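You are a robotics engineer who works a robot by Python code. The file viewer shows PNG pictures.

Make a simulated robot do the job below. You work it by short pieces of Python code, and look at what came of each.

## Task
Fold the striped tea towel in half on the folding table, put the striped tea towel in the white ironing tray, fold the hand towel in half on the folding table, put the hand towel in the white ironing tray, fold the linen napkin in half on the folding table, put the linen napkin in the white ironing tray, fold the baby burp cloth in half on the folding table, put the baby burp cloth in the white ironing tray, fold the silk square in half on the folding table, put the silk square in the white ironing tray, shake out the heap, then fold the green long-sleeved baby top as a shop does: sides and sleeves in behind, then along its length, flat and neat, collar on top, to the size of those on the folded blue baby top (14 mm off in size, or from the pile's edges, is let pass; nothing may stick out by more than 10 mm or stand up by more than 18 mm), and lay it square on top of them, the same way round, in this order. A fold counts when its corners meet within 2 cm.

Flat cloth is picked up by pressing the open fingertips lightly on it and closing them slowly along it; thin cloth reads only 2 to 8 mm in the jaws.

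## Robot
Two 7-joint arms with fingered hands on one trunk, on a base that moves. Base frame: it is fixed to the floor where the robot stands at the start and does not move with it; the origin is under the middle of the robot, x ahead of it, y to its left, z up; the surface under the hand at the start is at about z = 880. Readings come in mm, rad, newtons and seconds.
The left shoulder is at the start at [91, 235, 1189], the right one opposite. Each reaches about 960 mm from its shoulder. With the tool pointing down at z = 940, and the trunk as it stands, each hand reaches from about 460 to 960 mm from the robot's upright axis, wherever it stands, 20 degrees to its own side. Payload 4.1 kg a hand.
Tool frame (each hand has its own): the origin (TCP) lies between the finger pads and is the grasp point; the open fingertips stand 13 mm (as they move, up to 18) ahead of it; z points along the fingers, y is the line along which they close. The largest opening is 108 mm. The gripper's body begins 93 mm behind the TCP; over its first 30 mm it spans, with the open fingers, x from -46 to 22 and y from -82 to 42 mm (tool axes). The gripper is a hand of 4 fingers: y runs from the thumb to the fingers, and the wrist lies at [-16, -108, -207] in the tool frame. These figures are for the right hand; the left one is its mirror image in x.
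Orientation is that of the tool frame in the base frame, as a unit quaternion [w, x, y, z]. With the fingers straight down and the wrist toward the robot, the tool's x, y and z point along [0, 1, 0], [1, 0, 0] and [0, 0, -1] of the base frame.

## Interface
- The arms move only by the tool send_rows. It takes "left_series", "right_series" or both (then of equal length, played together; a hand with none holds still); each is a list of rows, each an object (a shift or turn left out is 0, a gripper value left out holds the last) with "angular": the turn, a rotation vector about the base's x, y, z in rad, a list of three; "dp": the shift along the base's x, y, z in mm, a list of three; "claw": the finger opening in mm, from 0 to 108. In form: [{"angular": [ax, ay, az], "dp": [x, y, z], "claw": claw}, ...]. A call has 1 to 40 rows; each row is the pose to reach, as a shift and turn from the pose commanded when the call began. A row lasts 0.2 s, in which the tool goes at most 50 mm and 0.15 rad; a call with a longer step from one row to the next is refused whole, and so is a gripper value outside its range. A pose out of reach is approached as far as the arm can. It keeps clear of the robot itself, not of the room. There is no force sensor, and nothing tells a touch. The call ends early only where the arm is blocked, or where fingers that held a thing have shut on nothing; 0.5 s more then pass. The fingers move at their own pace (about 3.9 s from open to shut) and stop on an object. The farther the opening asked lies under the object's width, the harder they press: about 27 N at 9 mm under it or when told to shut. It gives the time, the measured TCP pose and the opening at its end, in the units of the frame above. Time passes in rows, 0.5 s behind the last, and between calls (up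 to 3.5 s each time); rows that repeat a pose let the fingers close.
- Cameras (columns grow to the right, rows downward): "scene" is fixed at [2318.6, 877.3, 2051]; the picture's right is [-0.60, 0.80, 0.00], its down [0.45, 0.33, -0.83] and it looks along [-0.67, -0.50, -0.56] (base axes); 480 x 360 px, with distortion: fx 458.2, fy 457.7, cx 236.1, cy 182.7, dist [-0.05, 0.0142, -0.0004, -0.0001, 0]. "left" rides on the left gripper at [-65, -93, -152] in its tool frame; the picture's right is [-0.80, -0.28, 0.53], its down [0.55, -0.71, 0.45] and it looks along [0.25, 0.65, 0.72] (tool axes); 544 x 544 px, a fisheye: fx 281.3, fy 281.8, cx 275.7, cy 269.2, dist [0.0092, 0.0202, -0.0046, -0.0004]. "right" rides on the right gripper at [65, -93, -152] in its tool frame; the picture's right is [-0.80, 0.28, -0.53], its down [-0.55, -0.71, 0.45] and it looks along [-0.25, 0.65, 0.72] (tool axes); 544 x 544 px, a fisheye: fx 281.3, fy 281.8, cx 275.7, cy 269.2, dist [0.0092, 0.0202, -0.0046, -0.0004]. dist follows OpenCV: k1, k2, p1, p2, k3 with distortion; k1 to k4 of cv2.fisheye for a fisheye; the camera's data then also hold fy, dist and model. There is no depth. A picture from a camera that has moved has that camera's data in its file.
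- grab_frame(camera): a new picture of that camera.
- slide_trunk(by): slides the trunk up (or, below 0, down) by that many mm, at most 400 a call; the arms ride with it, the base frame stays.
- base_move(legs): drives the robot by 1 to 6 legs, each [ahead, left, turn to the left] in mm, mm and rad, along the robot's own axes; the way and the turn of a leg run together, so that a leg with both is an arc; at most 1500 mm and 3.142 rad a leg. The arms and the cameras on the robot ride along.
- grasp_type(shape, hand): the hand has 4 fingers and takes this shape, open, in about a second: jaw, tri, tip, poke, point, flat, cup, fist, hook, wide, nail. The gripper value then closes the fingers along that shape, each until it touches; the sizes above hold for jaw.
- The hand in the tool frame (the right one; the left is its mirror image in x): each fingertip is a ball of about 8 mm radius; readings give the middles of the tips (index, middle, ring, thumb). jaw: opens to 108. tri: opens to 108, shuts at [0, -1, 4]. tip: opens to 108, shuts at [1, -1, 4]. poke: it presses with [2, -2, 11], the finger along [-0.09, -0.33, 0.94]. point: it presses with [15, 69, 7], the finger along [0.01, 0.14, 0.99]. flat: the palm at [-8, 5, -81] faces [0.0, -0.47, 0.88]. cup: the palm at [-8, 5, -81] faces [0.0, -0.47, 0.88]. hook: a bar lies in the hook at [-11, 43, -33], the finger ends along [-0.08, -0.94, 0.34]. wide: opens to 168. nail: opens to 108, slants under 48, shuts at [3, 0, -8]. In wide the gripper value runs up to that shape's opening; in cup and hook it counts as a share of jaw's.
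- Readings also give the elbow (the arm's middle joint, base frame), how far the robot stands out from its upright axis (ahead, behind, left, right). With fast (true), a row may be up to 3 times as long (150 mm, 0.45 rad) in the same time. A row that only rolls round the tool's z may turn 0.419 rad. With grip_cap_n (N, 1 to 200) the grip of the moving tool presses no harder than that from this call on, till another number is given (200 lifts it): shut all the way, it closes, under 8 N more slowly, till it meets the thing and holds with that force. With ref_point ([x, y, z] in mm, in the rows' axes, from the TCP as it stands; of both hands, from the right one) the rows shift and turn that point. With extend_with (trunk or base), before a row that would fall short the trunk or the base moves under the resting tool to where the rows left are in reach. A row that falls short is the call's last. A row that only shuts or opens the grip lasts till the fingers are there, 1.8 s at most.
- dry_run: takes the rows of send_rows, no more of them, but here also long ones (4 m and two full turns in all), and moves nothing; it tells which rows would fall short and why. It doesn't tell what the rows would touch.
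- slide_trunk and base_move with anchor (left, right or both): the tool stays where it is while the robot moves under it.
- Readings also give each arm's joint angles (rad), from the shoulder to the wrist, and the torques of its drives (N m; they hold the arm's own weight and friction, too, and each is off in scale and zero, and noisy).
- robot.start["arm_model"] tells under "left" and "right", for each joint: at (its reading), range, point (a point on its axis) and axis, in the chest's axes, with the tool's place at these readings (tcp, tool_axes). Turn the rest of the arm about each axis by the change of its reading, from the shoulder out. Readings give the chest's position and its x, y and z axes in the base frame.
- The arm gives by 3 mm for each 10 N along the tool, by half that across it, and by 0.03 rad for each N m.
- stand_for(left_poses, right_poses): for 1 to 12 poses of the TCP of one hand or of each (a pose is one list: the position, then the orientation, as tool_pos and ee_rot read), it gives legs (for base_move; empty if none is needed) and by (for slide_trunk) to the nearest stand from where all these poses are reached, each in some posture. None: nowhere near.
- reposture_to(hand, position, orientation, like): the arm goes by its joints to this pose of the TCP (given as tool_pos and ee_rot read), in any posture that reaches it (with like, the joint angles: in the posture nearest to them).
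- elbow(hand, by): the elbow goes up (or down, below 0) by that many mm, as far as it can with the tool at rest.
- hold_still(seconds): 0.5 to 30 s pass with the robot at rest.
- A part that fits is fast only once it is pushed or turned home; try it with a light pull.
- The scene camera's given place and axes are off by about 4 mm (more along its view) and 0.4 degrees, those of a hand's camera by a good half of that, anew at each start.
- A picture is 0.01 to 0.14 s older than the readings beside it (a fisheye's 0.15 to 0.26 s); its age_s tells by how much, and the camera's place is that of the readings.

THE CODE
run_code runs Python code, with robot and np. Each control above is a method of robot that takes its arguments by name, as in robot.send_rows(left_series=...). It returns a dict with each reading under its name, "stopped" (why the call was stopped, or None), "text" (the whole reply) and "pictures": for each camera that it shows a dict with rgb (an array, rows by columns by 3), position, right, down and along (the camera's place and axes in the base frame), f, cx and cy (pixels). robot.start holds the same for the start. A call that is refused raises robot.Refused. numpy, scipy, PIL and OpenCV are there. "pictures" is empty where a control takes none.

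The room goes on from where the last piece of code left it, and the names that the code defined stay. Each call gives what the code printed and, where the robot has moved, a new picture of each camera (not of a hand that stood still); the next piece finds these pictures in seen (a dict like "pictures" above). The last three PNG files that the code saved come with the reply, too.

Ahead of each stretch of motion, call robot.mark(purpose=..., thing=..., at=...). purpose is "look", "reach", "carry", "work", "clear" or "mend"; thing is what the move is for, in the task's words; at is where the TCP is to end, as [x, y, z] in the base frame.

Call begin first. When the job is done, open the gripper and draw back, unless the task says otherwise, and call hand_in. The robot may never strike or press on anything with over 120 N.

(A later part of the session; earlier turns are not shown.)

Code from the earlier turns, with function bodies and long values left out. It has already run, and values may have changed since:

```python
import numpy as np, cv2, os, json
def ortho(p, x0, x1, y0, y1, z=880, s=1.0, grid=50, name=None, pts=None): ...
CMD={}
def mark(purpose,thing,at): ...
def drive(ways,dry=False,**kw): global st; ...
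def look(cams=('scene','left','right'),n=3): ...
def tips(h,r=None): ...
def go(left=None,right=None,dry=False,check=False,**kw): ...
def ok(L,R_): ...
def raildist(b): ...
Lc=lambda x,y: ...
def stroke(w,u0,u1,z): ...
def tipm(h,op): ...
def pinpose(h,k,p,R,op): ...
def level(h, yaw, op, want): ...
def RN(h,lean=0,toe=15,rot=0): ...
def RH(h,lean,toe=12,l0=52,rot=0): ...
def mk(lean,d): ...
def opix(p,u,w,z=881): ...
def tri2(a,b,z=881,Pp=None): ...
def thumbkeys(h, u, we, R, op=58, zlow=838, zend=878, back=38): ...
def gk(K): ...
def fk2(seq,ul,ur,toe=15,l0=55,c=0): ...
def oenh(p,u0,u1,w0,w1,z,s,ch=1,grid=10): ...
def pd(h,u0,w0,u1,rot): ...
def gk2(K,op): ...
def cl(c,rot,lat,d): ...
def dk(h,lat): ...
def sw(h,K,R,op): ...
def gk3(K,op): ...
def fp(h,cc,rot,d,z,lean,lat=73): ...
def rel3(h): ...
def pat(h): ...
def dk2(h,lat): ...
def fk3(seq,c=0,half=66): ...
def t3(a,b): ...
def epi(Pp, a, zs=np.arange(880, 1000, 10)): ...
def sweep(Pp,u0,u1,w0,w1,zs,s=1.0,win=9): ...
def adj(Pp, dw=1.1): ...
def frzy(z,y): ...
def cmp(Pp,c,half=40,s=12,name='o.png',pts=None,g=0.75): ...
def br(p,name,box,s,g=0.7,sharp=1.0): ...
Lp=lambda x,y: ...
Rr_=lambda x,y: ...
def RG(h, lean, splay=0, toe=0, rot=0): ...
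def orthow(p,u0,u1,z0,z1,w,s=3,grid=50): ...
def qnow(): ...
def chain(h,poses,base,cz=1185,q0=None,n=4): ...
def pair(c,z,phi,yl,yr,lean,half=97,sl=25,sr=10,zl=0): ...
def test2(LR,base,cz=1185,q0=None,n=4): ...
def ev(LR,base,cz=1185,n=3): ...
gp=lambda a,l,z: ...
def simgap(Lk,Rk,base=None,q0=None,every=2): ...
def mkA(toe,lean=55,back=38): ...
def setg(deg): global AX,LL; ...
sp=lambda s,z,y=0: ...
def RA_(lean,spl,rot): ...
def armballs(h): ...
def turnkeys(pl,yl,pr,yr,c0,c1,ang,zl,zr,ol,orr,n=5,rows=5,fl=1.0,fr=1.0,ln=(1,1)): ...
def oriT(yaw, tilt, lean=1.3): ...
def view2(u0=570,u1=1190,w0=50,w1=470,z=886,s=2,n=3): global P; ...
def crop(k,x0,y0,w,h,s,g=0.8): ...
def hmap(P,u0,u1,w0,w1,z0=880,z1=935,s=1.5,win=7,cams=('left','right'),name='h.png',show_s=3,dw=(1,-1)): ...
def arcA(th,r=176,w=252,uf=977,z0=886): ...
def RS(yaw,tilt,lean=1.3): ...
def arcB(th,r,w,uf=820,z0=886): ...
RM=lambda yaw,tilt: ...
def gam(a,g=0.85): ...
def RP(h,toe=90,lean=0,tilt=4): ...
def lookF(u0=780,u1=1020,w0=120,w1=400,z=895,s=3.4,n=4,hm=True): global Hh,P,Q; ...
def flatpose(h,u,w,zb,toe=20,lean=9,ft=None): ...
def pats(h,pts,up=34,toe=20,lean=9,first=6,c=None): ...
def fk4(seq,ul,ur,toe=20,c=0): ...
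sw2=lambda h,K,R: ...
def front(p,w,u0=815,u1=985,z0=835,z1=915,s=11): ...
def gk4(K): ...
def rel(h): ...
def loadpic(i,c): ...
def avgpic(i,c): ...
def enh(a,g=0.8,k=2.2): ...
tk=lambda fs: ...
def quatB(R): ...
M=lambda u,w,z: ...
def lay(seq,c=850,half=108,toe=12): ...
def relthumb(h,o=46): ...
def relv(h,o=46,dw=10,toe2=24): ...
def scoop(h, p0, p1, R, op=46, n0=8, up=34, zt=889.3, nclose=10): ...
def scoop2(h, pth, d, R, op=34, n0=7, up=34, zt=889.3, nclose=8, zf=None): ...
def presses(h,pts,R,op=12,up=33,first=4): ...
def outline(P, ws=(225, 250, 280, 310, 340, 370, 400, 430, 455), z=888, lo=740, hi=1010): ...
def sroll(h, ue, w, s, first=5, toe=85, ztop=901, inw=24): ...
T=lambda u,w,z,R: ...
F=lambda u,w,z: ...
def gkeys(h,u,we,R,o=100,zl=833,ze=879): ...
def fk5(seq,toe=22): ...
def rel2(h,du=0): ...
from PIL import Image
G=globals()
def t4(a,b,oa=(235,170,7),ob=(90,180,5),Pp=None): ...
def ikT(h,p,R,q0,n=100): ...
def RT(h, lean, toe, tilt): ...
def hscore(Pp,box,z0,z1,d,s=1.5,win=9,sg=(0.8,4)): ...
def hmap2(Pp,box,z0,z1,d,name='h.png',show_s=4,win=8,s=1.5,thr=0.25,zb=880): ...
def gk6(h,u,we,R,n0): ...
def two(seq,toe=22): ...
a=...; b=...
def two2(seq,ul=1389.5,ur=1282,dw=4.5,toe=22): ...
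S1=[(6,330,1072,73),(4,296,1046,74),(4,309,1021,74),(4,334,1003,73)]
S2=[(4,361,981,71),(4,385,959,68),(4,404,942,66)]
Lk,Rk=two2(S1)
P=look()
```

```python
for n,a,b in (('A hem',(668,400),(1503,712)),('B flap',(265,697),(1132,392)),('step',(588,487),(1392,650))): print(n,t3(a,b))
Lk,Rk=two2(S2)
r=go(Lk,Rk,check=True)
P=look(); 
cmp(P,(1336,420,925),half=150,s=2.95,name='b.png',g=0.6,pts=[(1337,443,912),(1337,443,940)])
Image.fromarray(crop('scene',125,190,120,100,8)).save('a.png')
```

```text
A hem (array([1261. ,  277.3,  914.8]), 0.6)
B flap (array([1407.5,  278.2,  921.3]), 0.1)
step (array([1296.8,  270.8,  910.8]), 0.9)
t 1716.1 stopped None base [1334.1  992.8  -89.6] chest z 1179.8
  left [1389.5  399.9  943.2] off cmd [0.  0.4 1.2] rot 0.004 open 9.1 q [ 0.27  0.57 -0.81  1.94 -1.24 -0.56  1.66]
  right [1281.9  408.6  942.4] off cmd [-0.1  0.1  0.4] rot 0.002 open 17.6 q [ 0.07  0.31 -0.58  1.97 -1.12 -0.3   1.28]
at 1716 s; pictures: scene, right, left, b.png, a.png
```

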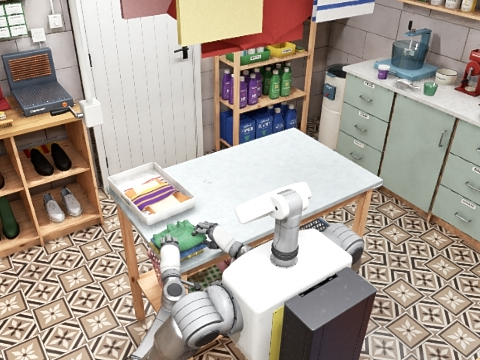

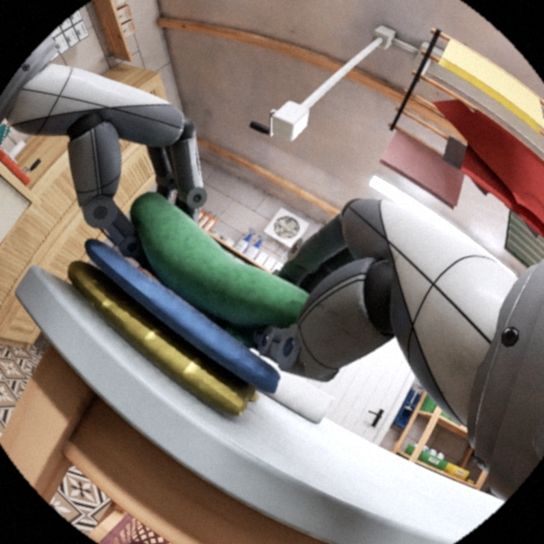

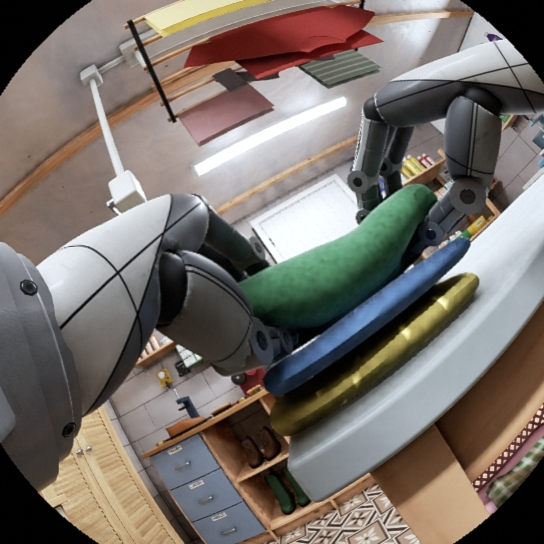

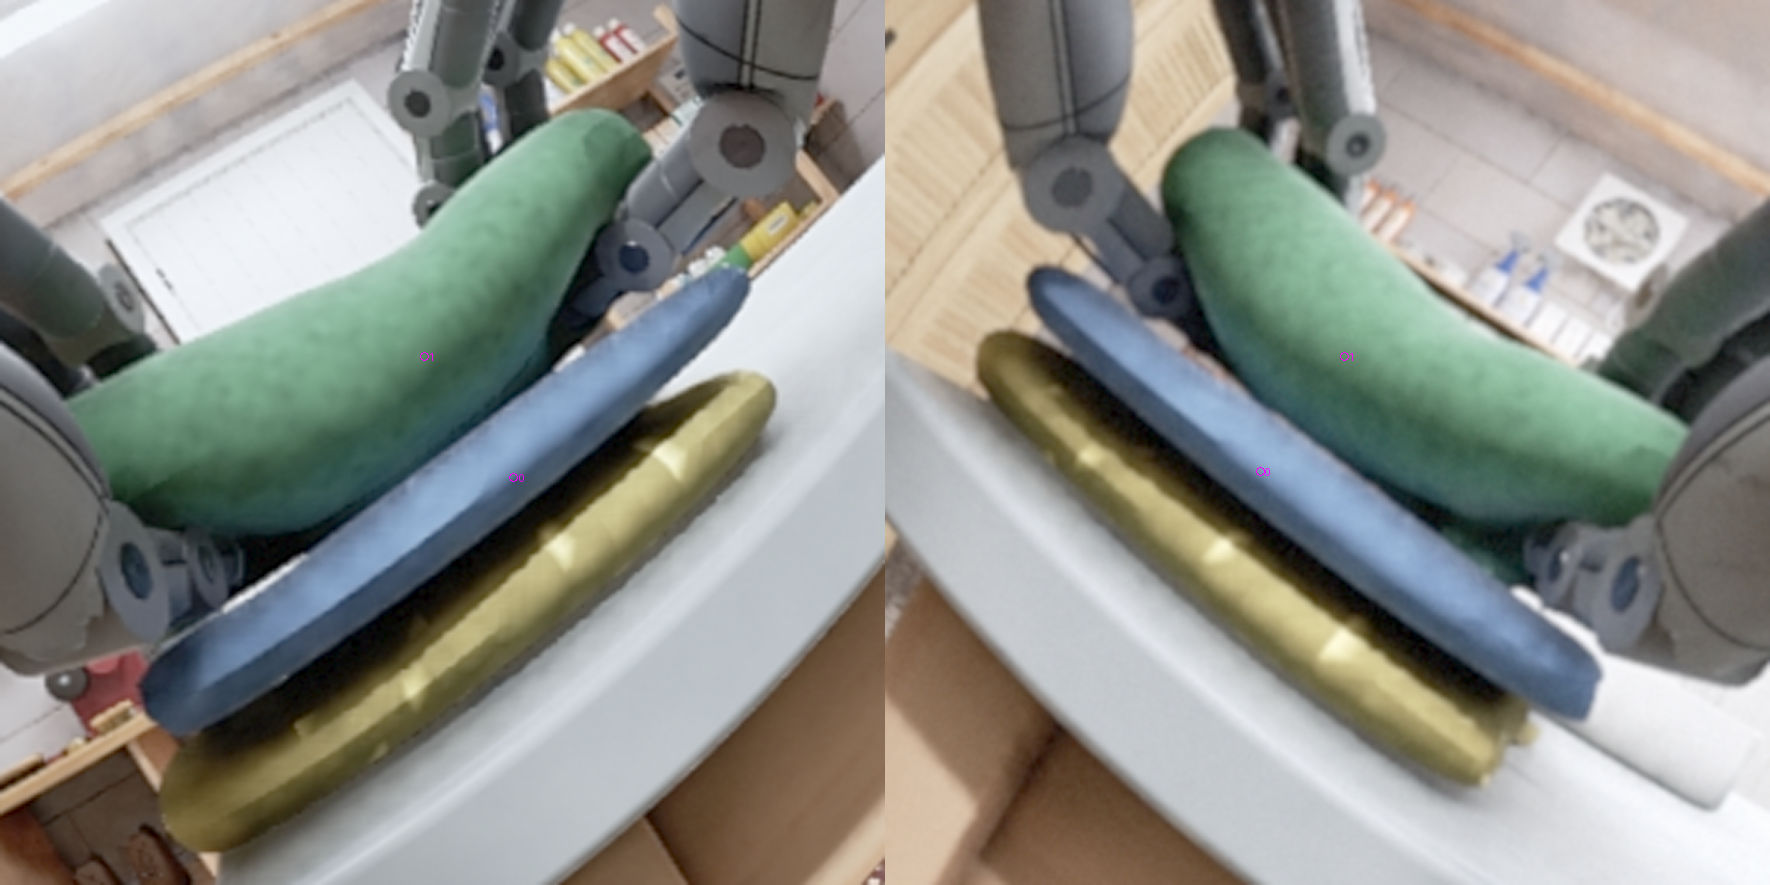

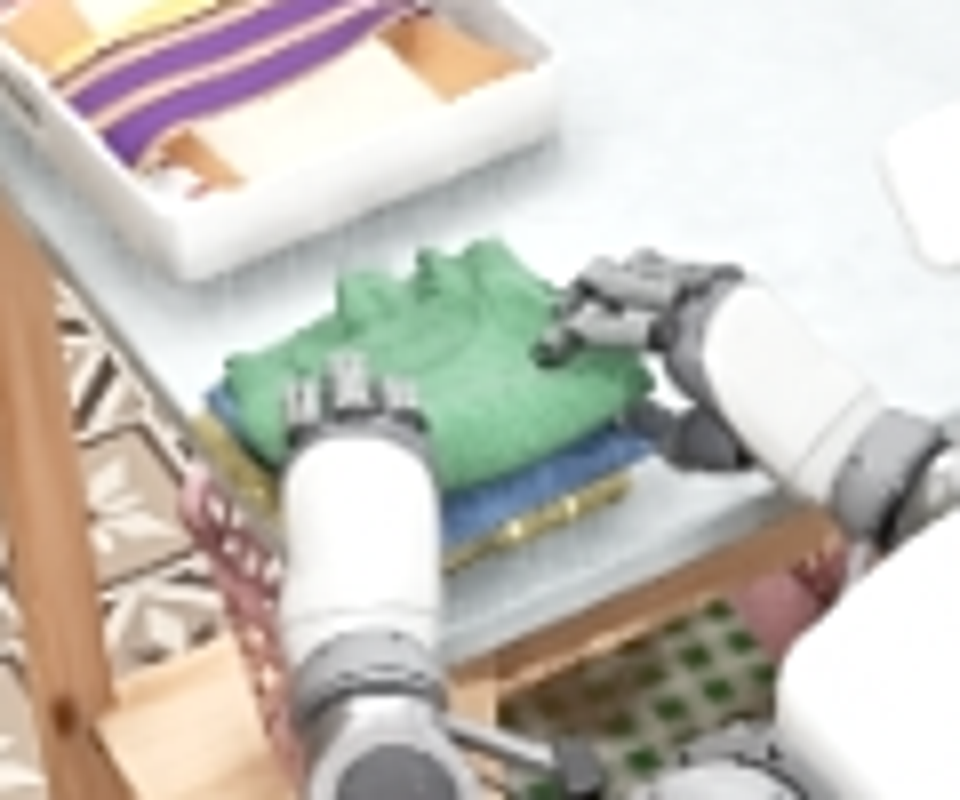

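```python
def relk(h,s,o=44):
    R0=CMD[h][1]; t=tips(h)[3]+[0,0,0.5]
    T=lambda d,o_,R=R0: pinpose(h,3,t+np.array(d,float),R,o_)
    return [(6,T((0,0,0),o),R0,o),(1,None,None,o),(3,T((s*3,62,0),o),None,o),(2,T((s*10,78,22),o),None,o),(4,(1337+s*85,465,1015),RH(h,48,toe=22,l0=55),36),(4,(1337+s*105,405,1040),RH(h,27,toe=27,l0=55),28),(5,(1337+s*122,325,1040),RN(h,3,54),22)]
Lk=relk('left',1)
print([(k[0],None if k[1] is None else np.round(k[1]).tolist(),k[3]) for k in Lk]); print(simgap(Lk,None),ok(Lk,None))
mark('clear','green long-sleeved baby top',(1459,325,1040))
r=go(Lk,None,check=True)
P=look(('left','right'))
a=gam(ortho(P['left'],1220,1460,250,490,935,4,grid=20),0.75)
Image.fromarray(a).save('a.png')
```

```text
[(6, [1383.0, 394.0, 960.0], 44), (1, None, 44), (3, [1386.0, 456.0, 960.0], 44), (2, [1393.0, 472.0, 982.0], 44), (4, [1422, 465, 1015], 36), (4, [1442, 405, 1040], 28), (5, [1459, 325, 1040], 22)]
('err', 0, 'mg', np.float64(0.02), 'min gap', 56, 'lowest elbow', 812) OK
t 1722.6 stopped None base [1334.2  992.9  -89.6] chest z 1179.5
  left [1459.5  325.  1039.8] off cmd [ 0.5  0.  -0.2] rot 0.005 open 24.0 q [ 1.26  1.03 -1.01  1.91  1.46 -1.01  0.21]
  right [1282.1  408.6  942.3] off cmd [0.1 0.1 0.3] rot 0.002 open 10.3 q [ 0.07  0.31 -0.58  1.97 -1.11 -0.3   1.27]
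at 1723 s; pictures: scene, right, left, a.png
```

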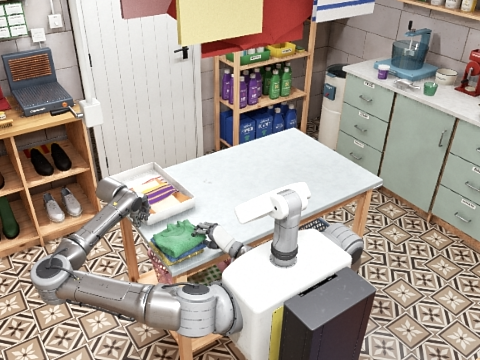

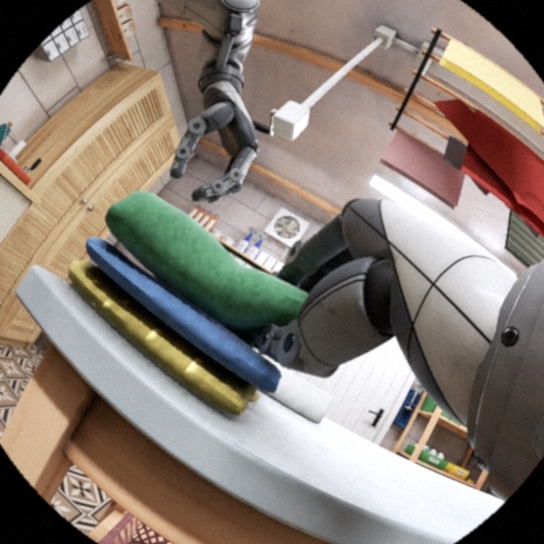

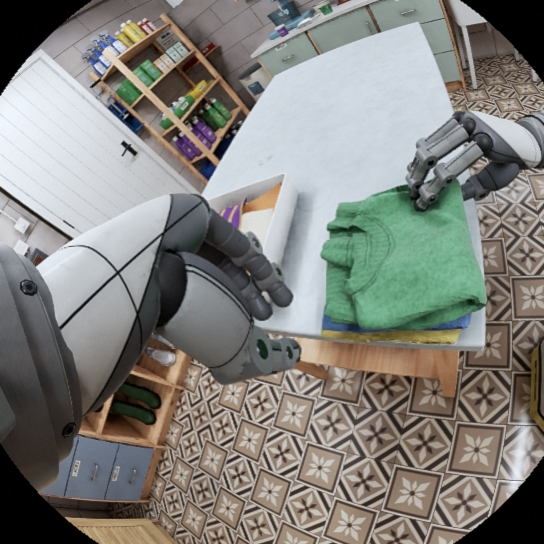

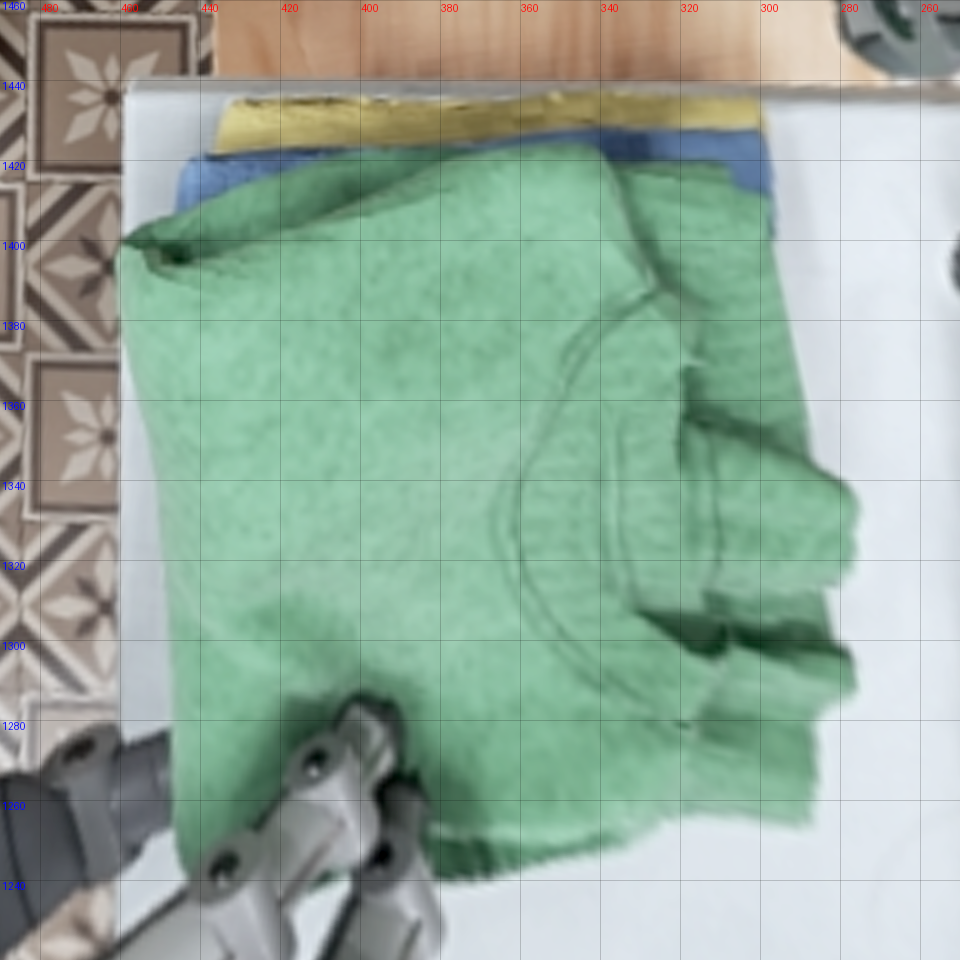

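```python
RLd=RP('left',toe=34)
Lk=[(6,(1388,408,992),RLd,24),(4,(1385,408,950),None,24),(6,(1387,388,949),None,24),(1,None,None,24)]
print(simgap(Lk,None))
mark('work','green long-sleeved baby top',(1387,388,949))
r=go(Lk,None,check=True)
P=look(('left','right'))
a=gam(ortho(P['left'],1220,1460,250,490,935,4,grid=20),0.75)
Image.fromarray(a).save('a.png')
print(np.round(P['left']['position']))
```

```text
('err', 0, 'mg', np.float64(0.31), 'min gap', 60, 'lowest elbow', 812)
t 1726.5 stopped None base [1334.2  992.9  -89.6] chest z 1179.5
  left [1386.7  389.   950.2] off cmd [-0.3  1.   1.2] rot 0.005 open 23.2 q [ 1.13  0.87 -1.13  2.12  0.92 -1.15  0.95]
  right [1282.1  408.7  942.3] off cmd [0.1 0.2 0.3] rot 0.003 open 7.1 q [ 0.07  0.31 -0.58  1.97 -1.12 -0.3   1.27]
[1394.  496. 1106.]
at 1727 s; pictures: scene, right, left, a.png
```

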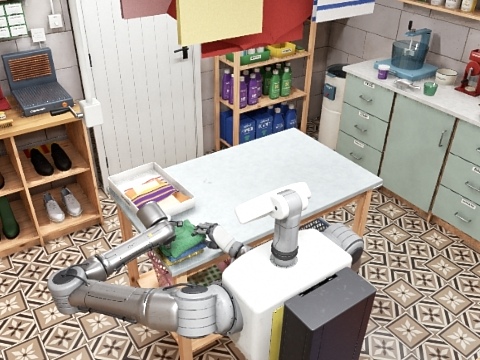

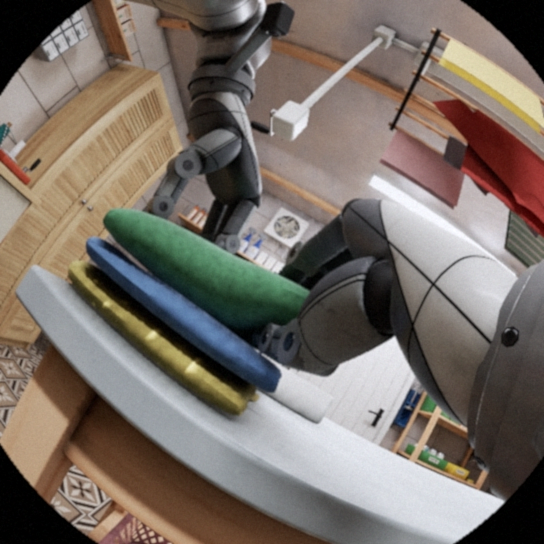

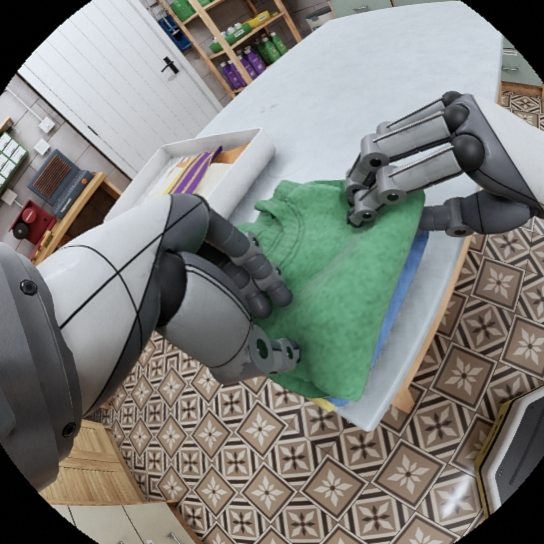

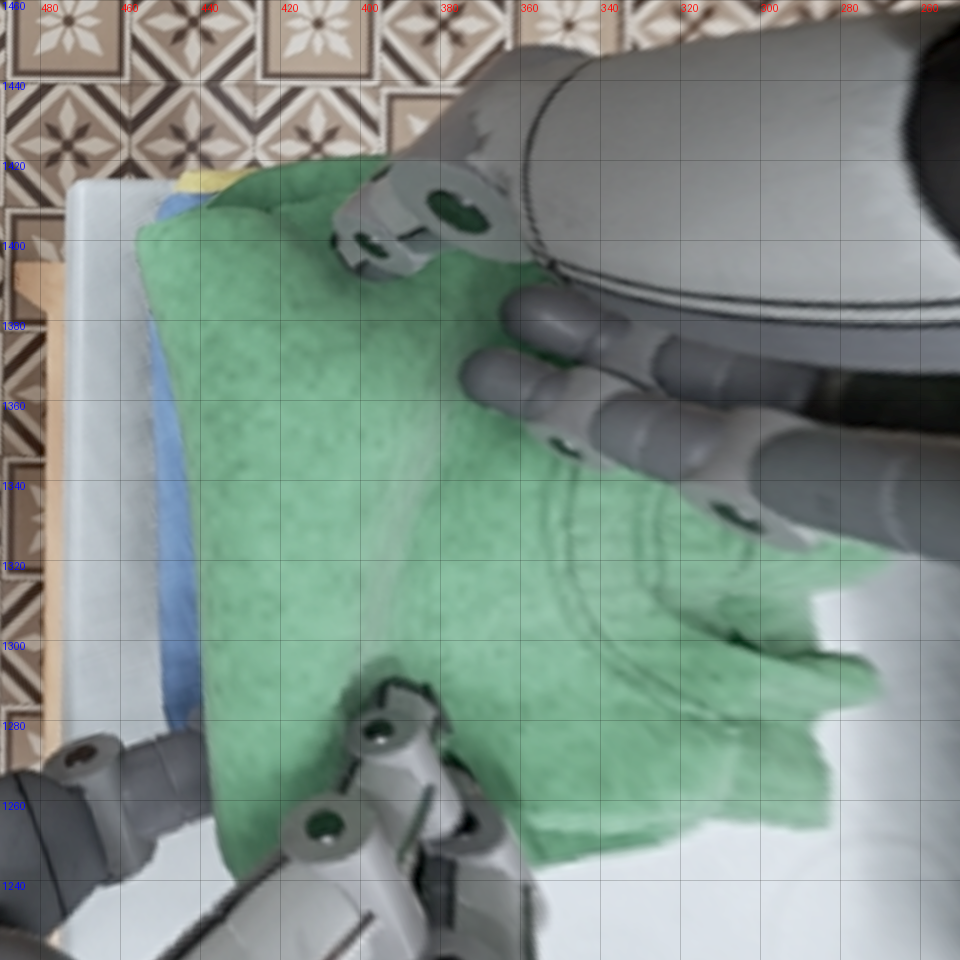

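```python
Rk=relk('right',-1)
Lk=[(12,None,None,24),(3,(1392,385,995),None,24),(6,(1459,325,1040),RN('left',3,54),22)]
print(simgap(Lk,Rk),ok(Lk,Rk))
mark('clear','green long-sleeved baby top',(1215,325,1040))
r=go(Lk,Rk,check=True)
P=look(); PQ1=P
def views(zo=935,box=(1220,1460,250,490),c=(1337,362,935),half=100):
    a=gam(ortho(P['left'],*box,zo,3.4,grid=20),0.75); b=gam(ortho(P['right'],*box,zo,3.4,grid=20),0.75)
    Image.fromarray(np.hstack([a,b])).save('a.png'); cmp(P,c,half=half,s=440/half,name='b.png',g=0.7)
views()
best=max((-3,-2,-1,0,1,2,3),key=lambda d: hscore(P,(1290,1390,370,430),935,980,d)[1].max(0).mean()); print(best)
Hh,Qq=hmap2(P,(1240,1440,265,470),915,985,best,zb=920)
```

```text
('err', 1, 'mg', np.float64(0.02), 'min gap', 61, 'lowest elbow', 813) OK
t 1733.3 stopped None base [1334.2  992.9  -89.6] chest z 1180.1
  left [1458.6  324.5 1040. ] off cmd [-0.4 -0.5  0. ] rot 0.003 open 22.7 q [ 1.26  1.03 -1.01  1.91  1.45 -1.01  0.22]
  right [1215.7  325.2 1040.2] off cmd [0.7 0.2 0.2] rot 0.007 open 24.3 q [ 1.1   0.92 -0.76  1.91  1.36 -1.21  0.19]
2
at 1733 s; pictures: scene, right, left, a.png, b.png, h.png
```

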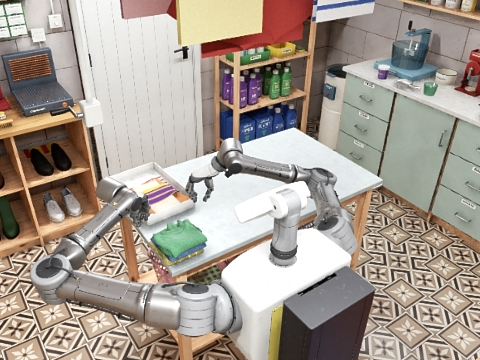

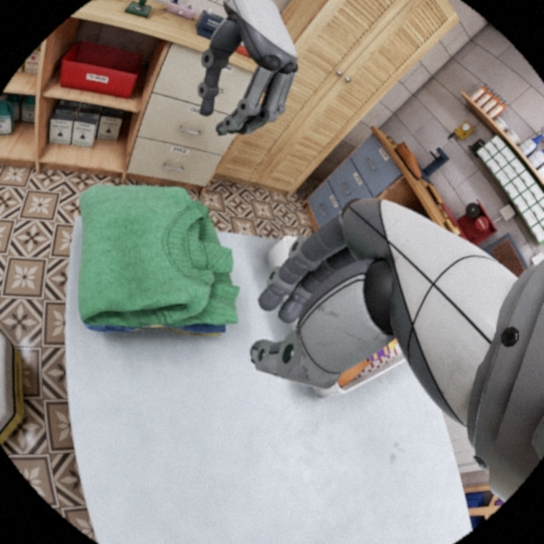

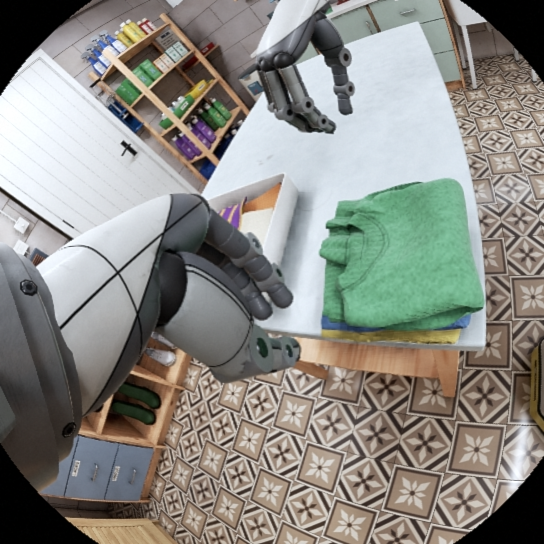

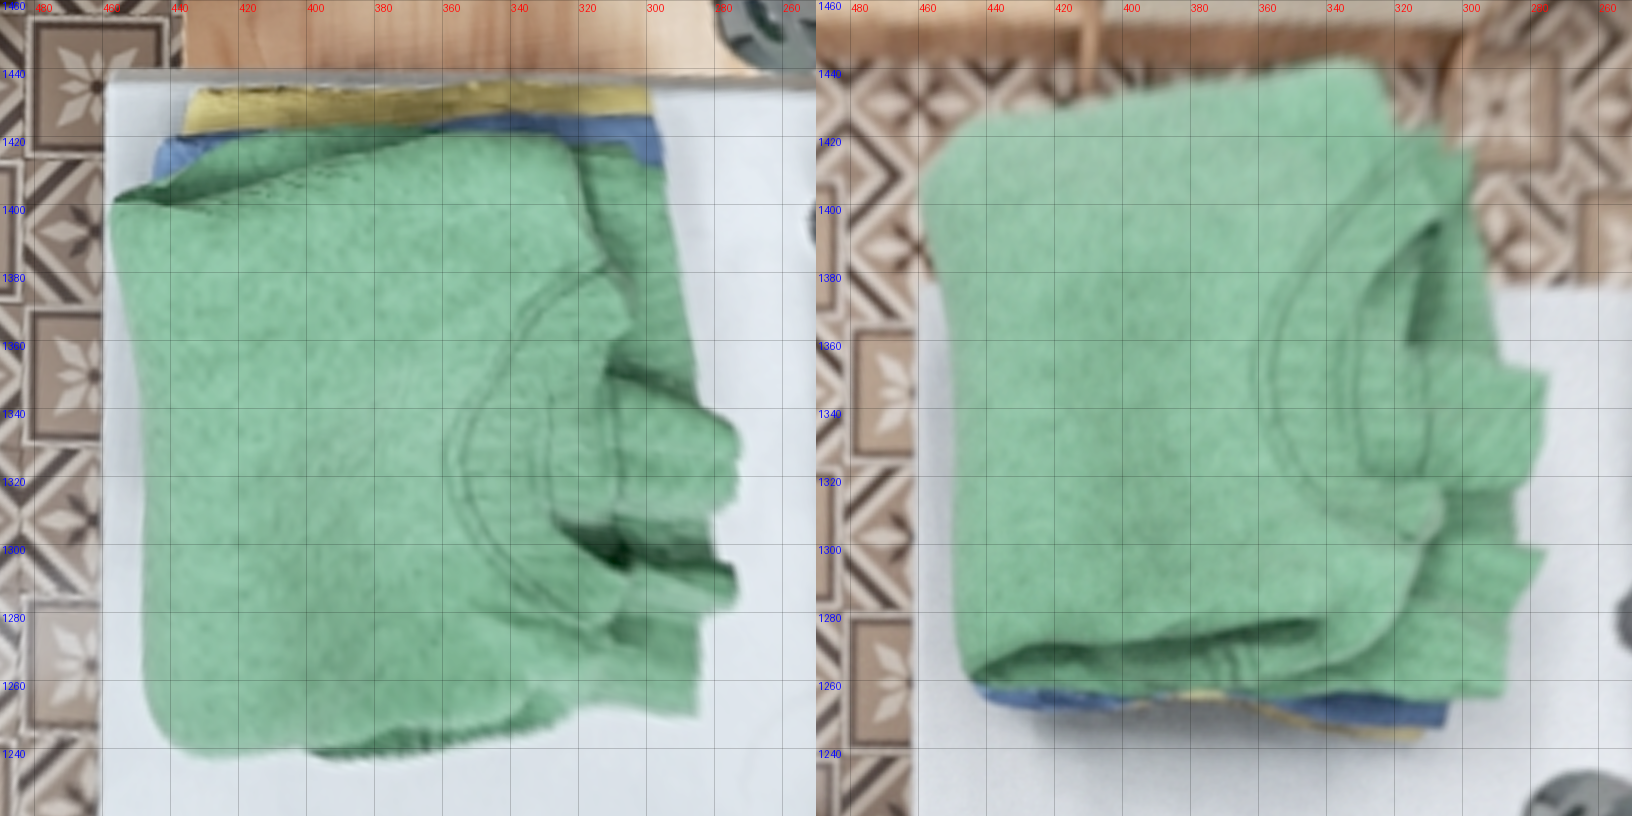

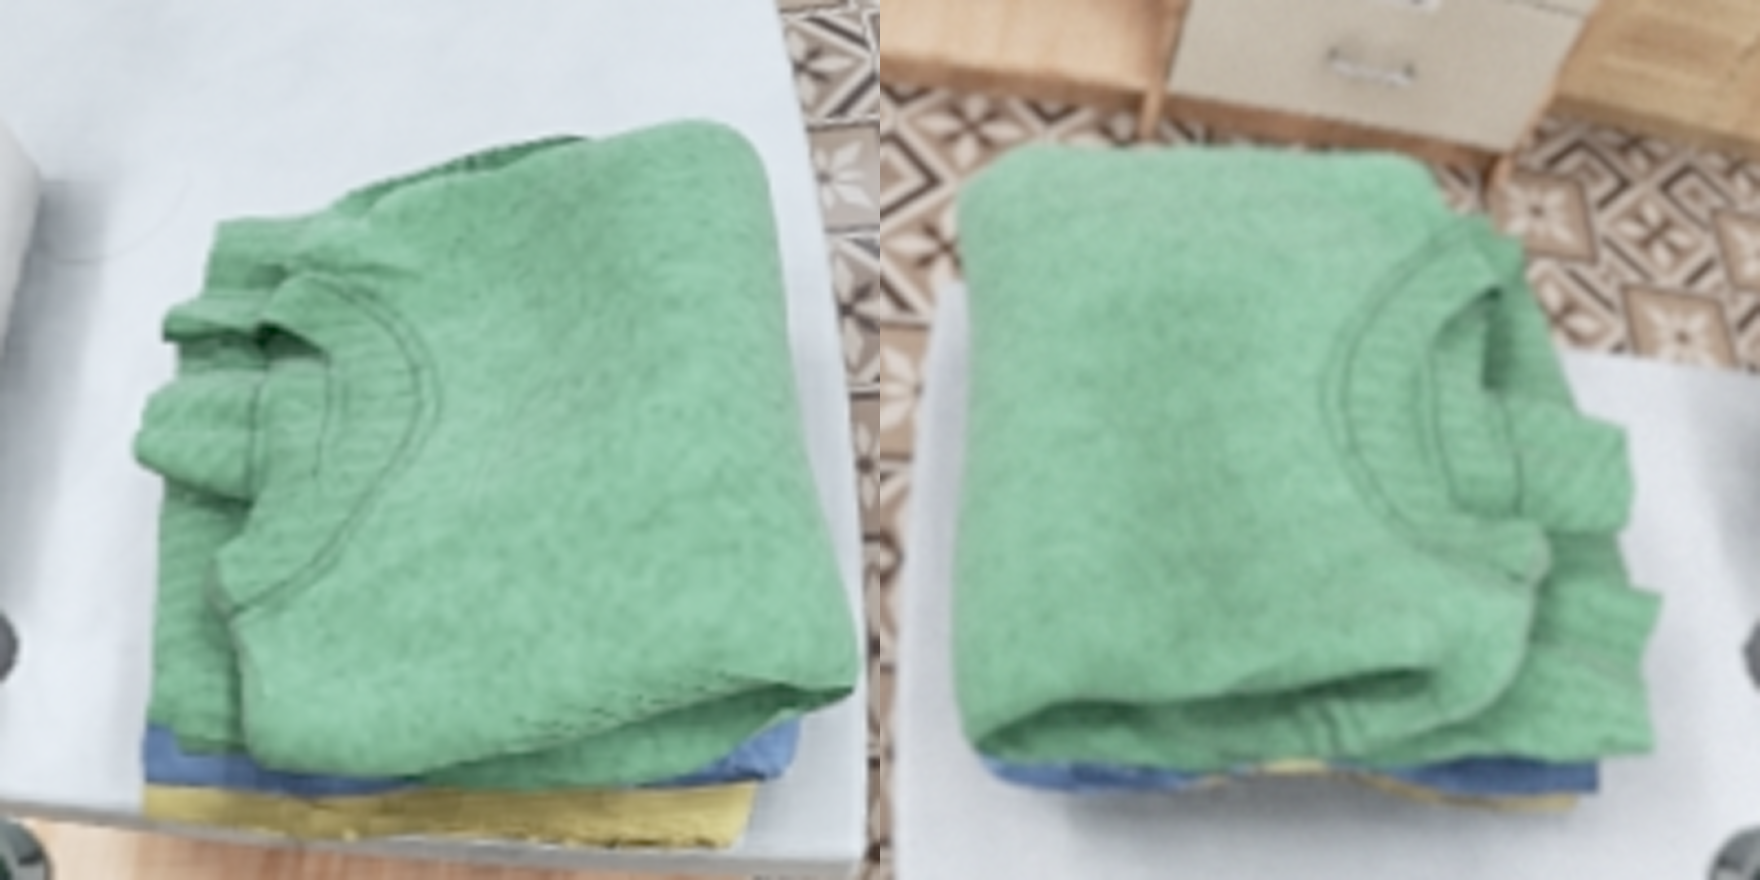

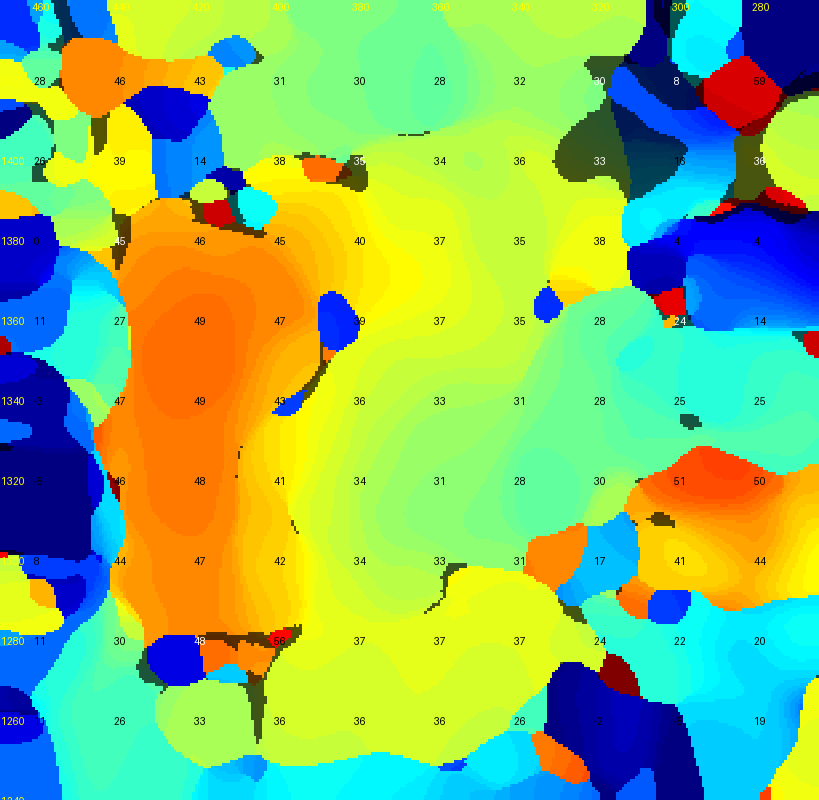

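```python
cmp(P,(1320,290,935),half=55,s=8,name='b.png',g=0.7)
cmp(P,(1400,440,935),half=55,s=8,name='c.png',g=0.7)
```

```text
at 1733 s; pictures: b.png, c.png
```

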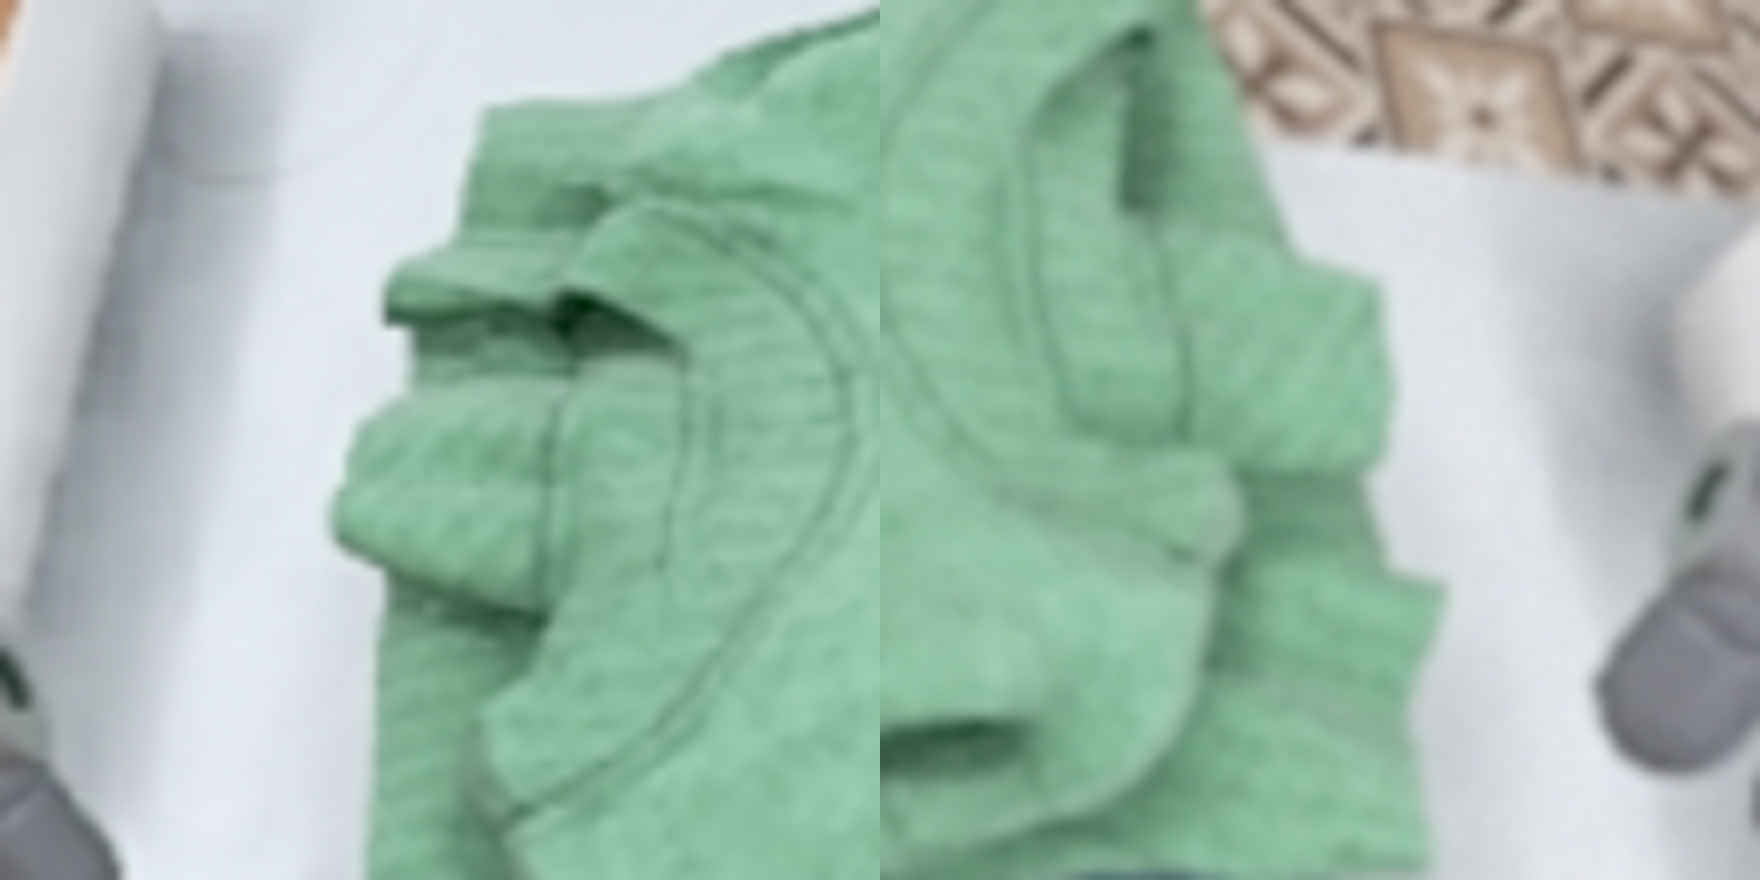

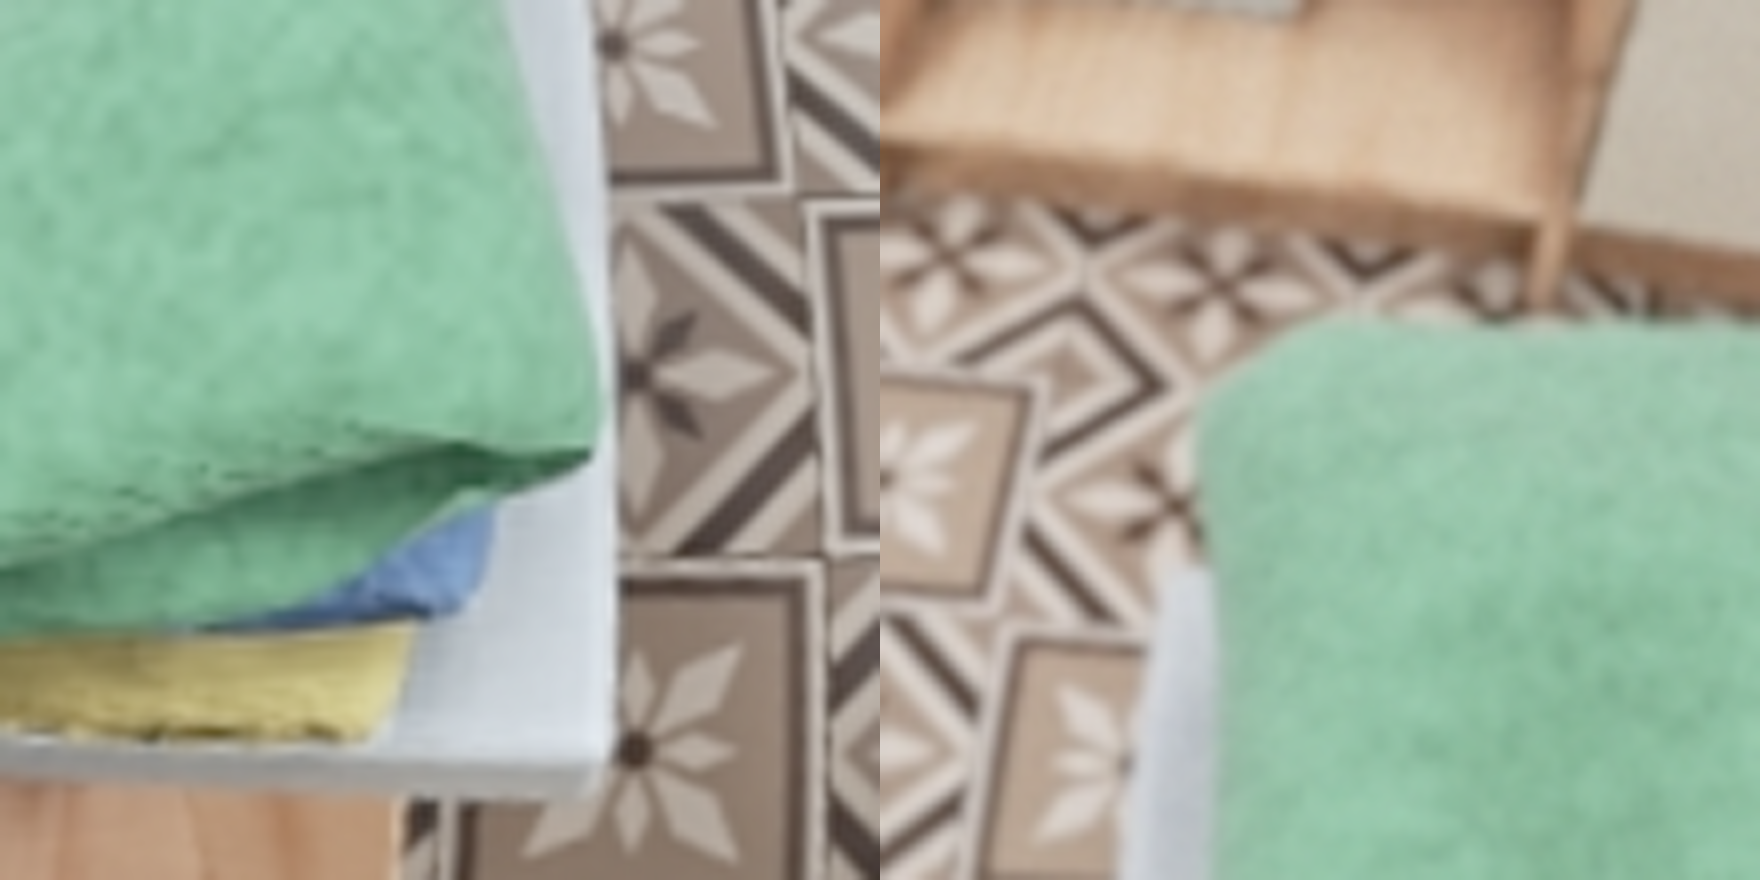

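```python
cmp(P,(1320,290,935),half=55,s=8,name='b.png',g=0.7)
for n,a,b in (('cuff B corner',(335,535),(1378,285)),('cuff mid',(345,485),(1395,390)),('cuff A',(360,425),(1382,465)),('flap corner',(385,322),(1447,585)),('A hem corner',(485,108),(1432,868)),('neckA inner',(560,270),(1225,455)),('neckA outer',(635,205),(1205,565)),('hem joint',(455,240),(1405,730))): print(n,t3(a,b))
cmp(P,(1337,362,935),half=100,s=4.4,name='b.png',g=0.7)
for n,a,b in (('neckB inner',(217,552),(1508,285)),('neckB outer',(232,612),(1465,228)),('B shoulder',(255,755),(1425,165)),('B crease',(855,688),(958,200)),('hem B',(150,725),(1525,250))): print(n,t3(a,b))
```

```text
cuff B corner (array([1341.4,  281.8,  946.4]), 0.4)
cuff mid (array([1328. ,  277.7,  939.4]), 1.0)
cuff A (array([1316.7,  279.5,  938. ]), 3.0)
flap corner (array([1296.3,  276.9,  938.5]), 0.2)
A hem corner (array([1254.2,  289. ,  939.3]), 1.2)
neckA inner (array([1305.8,  316.2,  956.2]), 0.8)
neckA outer (array([1291.3,  322.4,  952.5]), 1.3)
hem joint (array([1276.7,  284.5,  932.9]), 1.3)
neckB inner (array([1376.4,  315.7,  957.3]), 0.3)
neckB outer (array([1393.1,  325.2,  959.5]), 1.3)
B shoulder (array([1423. ,  332.2,  951.2]), 0.3)
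B crease (array([1401.3,  457.9,  936.8]), 1.3)
hem B (array([1411.3,  295.9,  935. ]), 0.1)
at 1733 s; pictures: b.png
```

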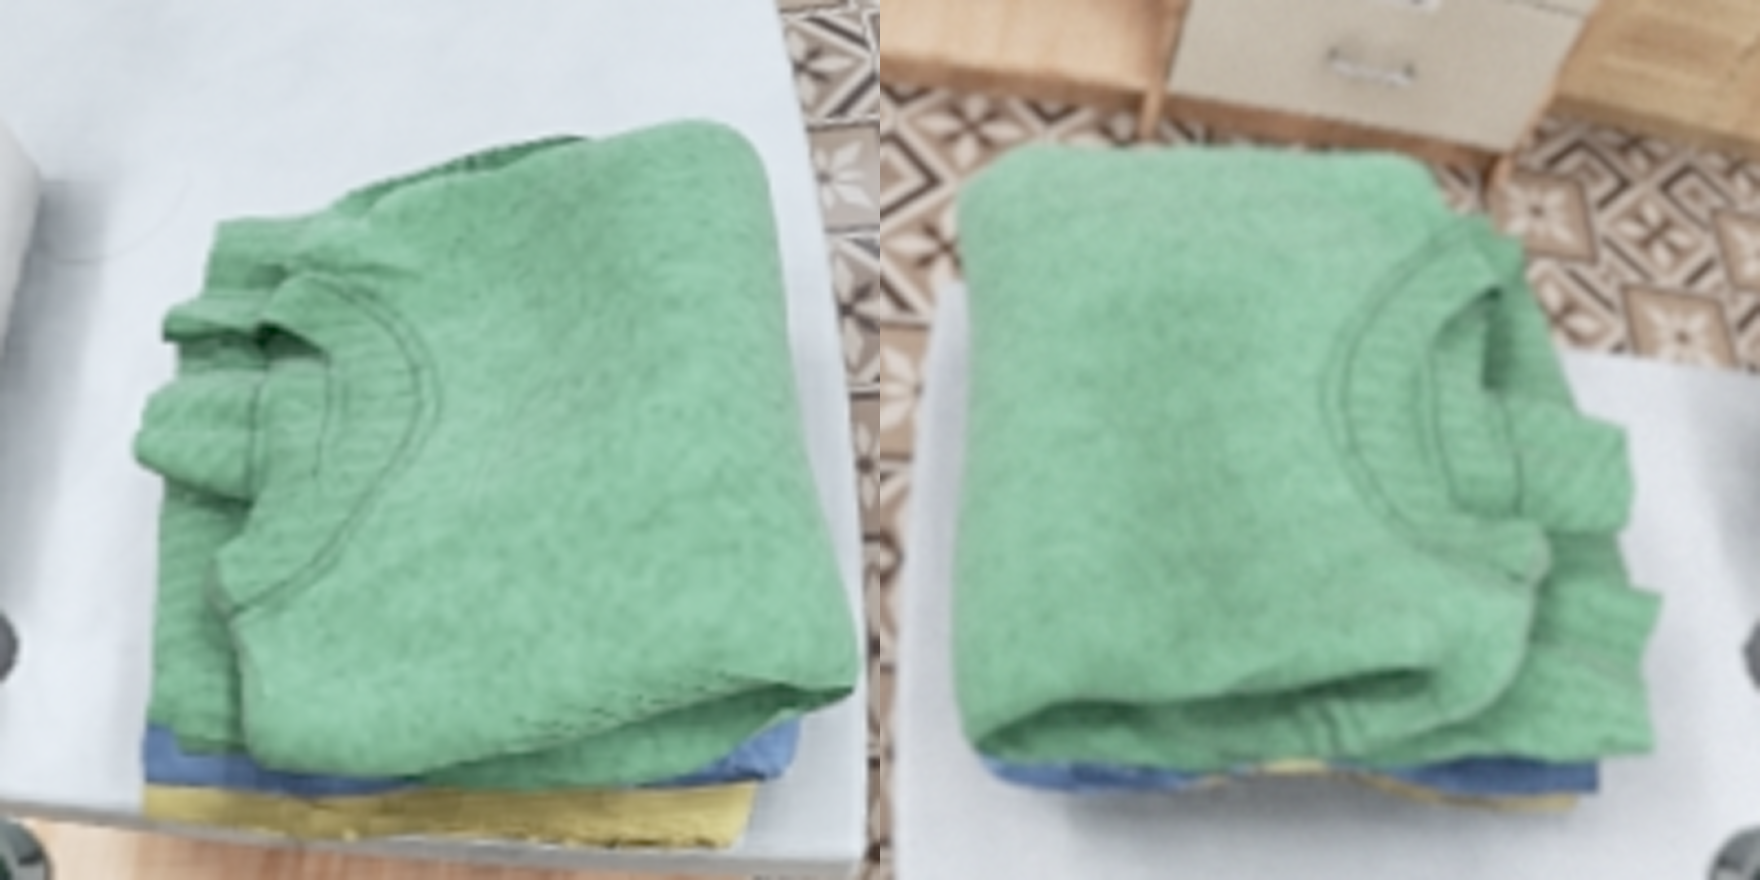

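```python
RLp=RP('left',toe=30); RRp=RP('right',toe=30)
Lk=[(6,(1388,428,990),RLp,20),(4,(1386,427,948),None,20),(7,(1384,399,946.5),None,20),(2,None,None,20)]
Rk=[(6,(1280,423,990),RRp,20),(4,(1282,422,947),None,20),(7,(1280,402,945.5),None,20),(2,None,None,20)]
print(simgap(Lk,Rk))
mark('work','green long-sleeved baby top',(1384,399,946.5))
r=go(Lk,Rk,check=True)
P=look(('left','right')); views(zo=938,half=130)
```

```text
('err', 0, 'mg', np.float64(0.24), 'min gap', 43, 'lowest elbow', 1064)
t 1737.6 stopped None base [1334.1  992.8  -89.6] chest z 1180.0
  left [1383.1  400.8  950.6] off cmd [-0.9  1.8  4.1] rot 0.007 open 18.9 q [ 1.13  0.87 -1.16  2.17  0.85 -1.2   1.07]
  right [1280.   403.5  949.4] off cmd [0.  1.5 3.9] rot 0.005 open 20.5 q [ 0.96  0.78 -0.94  2.18  0.82 -1.36  0.94]
at 1739 s; pictures: scene, right, left, a.png, b.png
```

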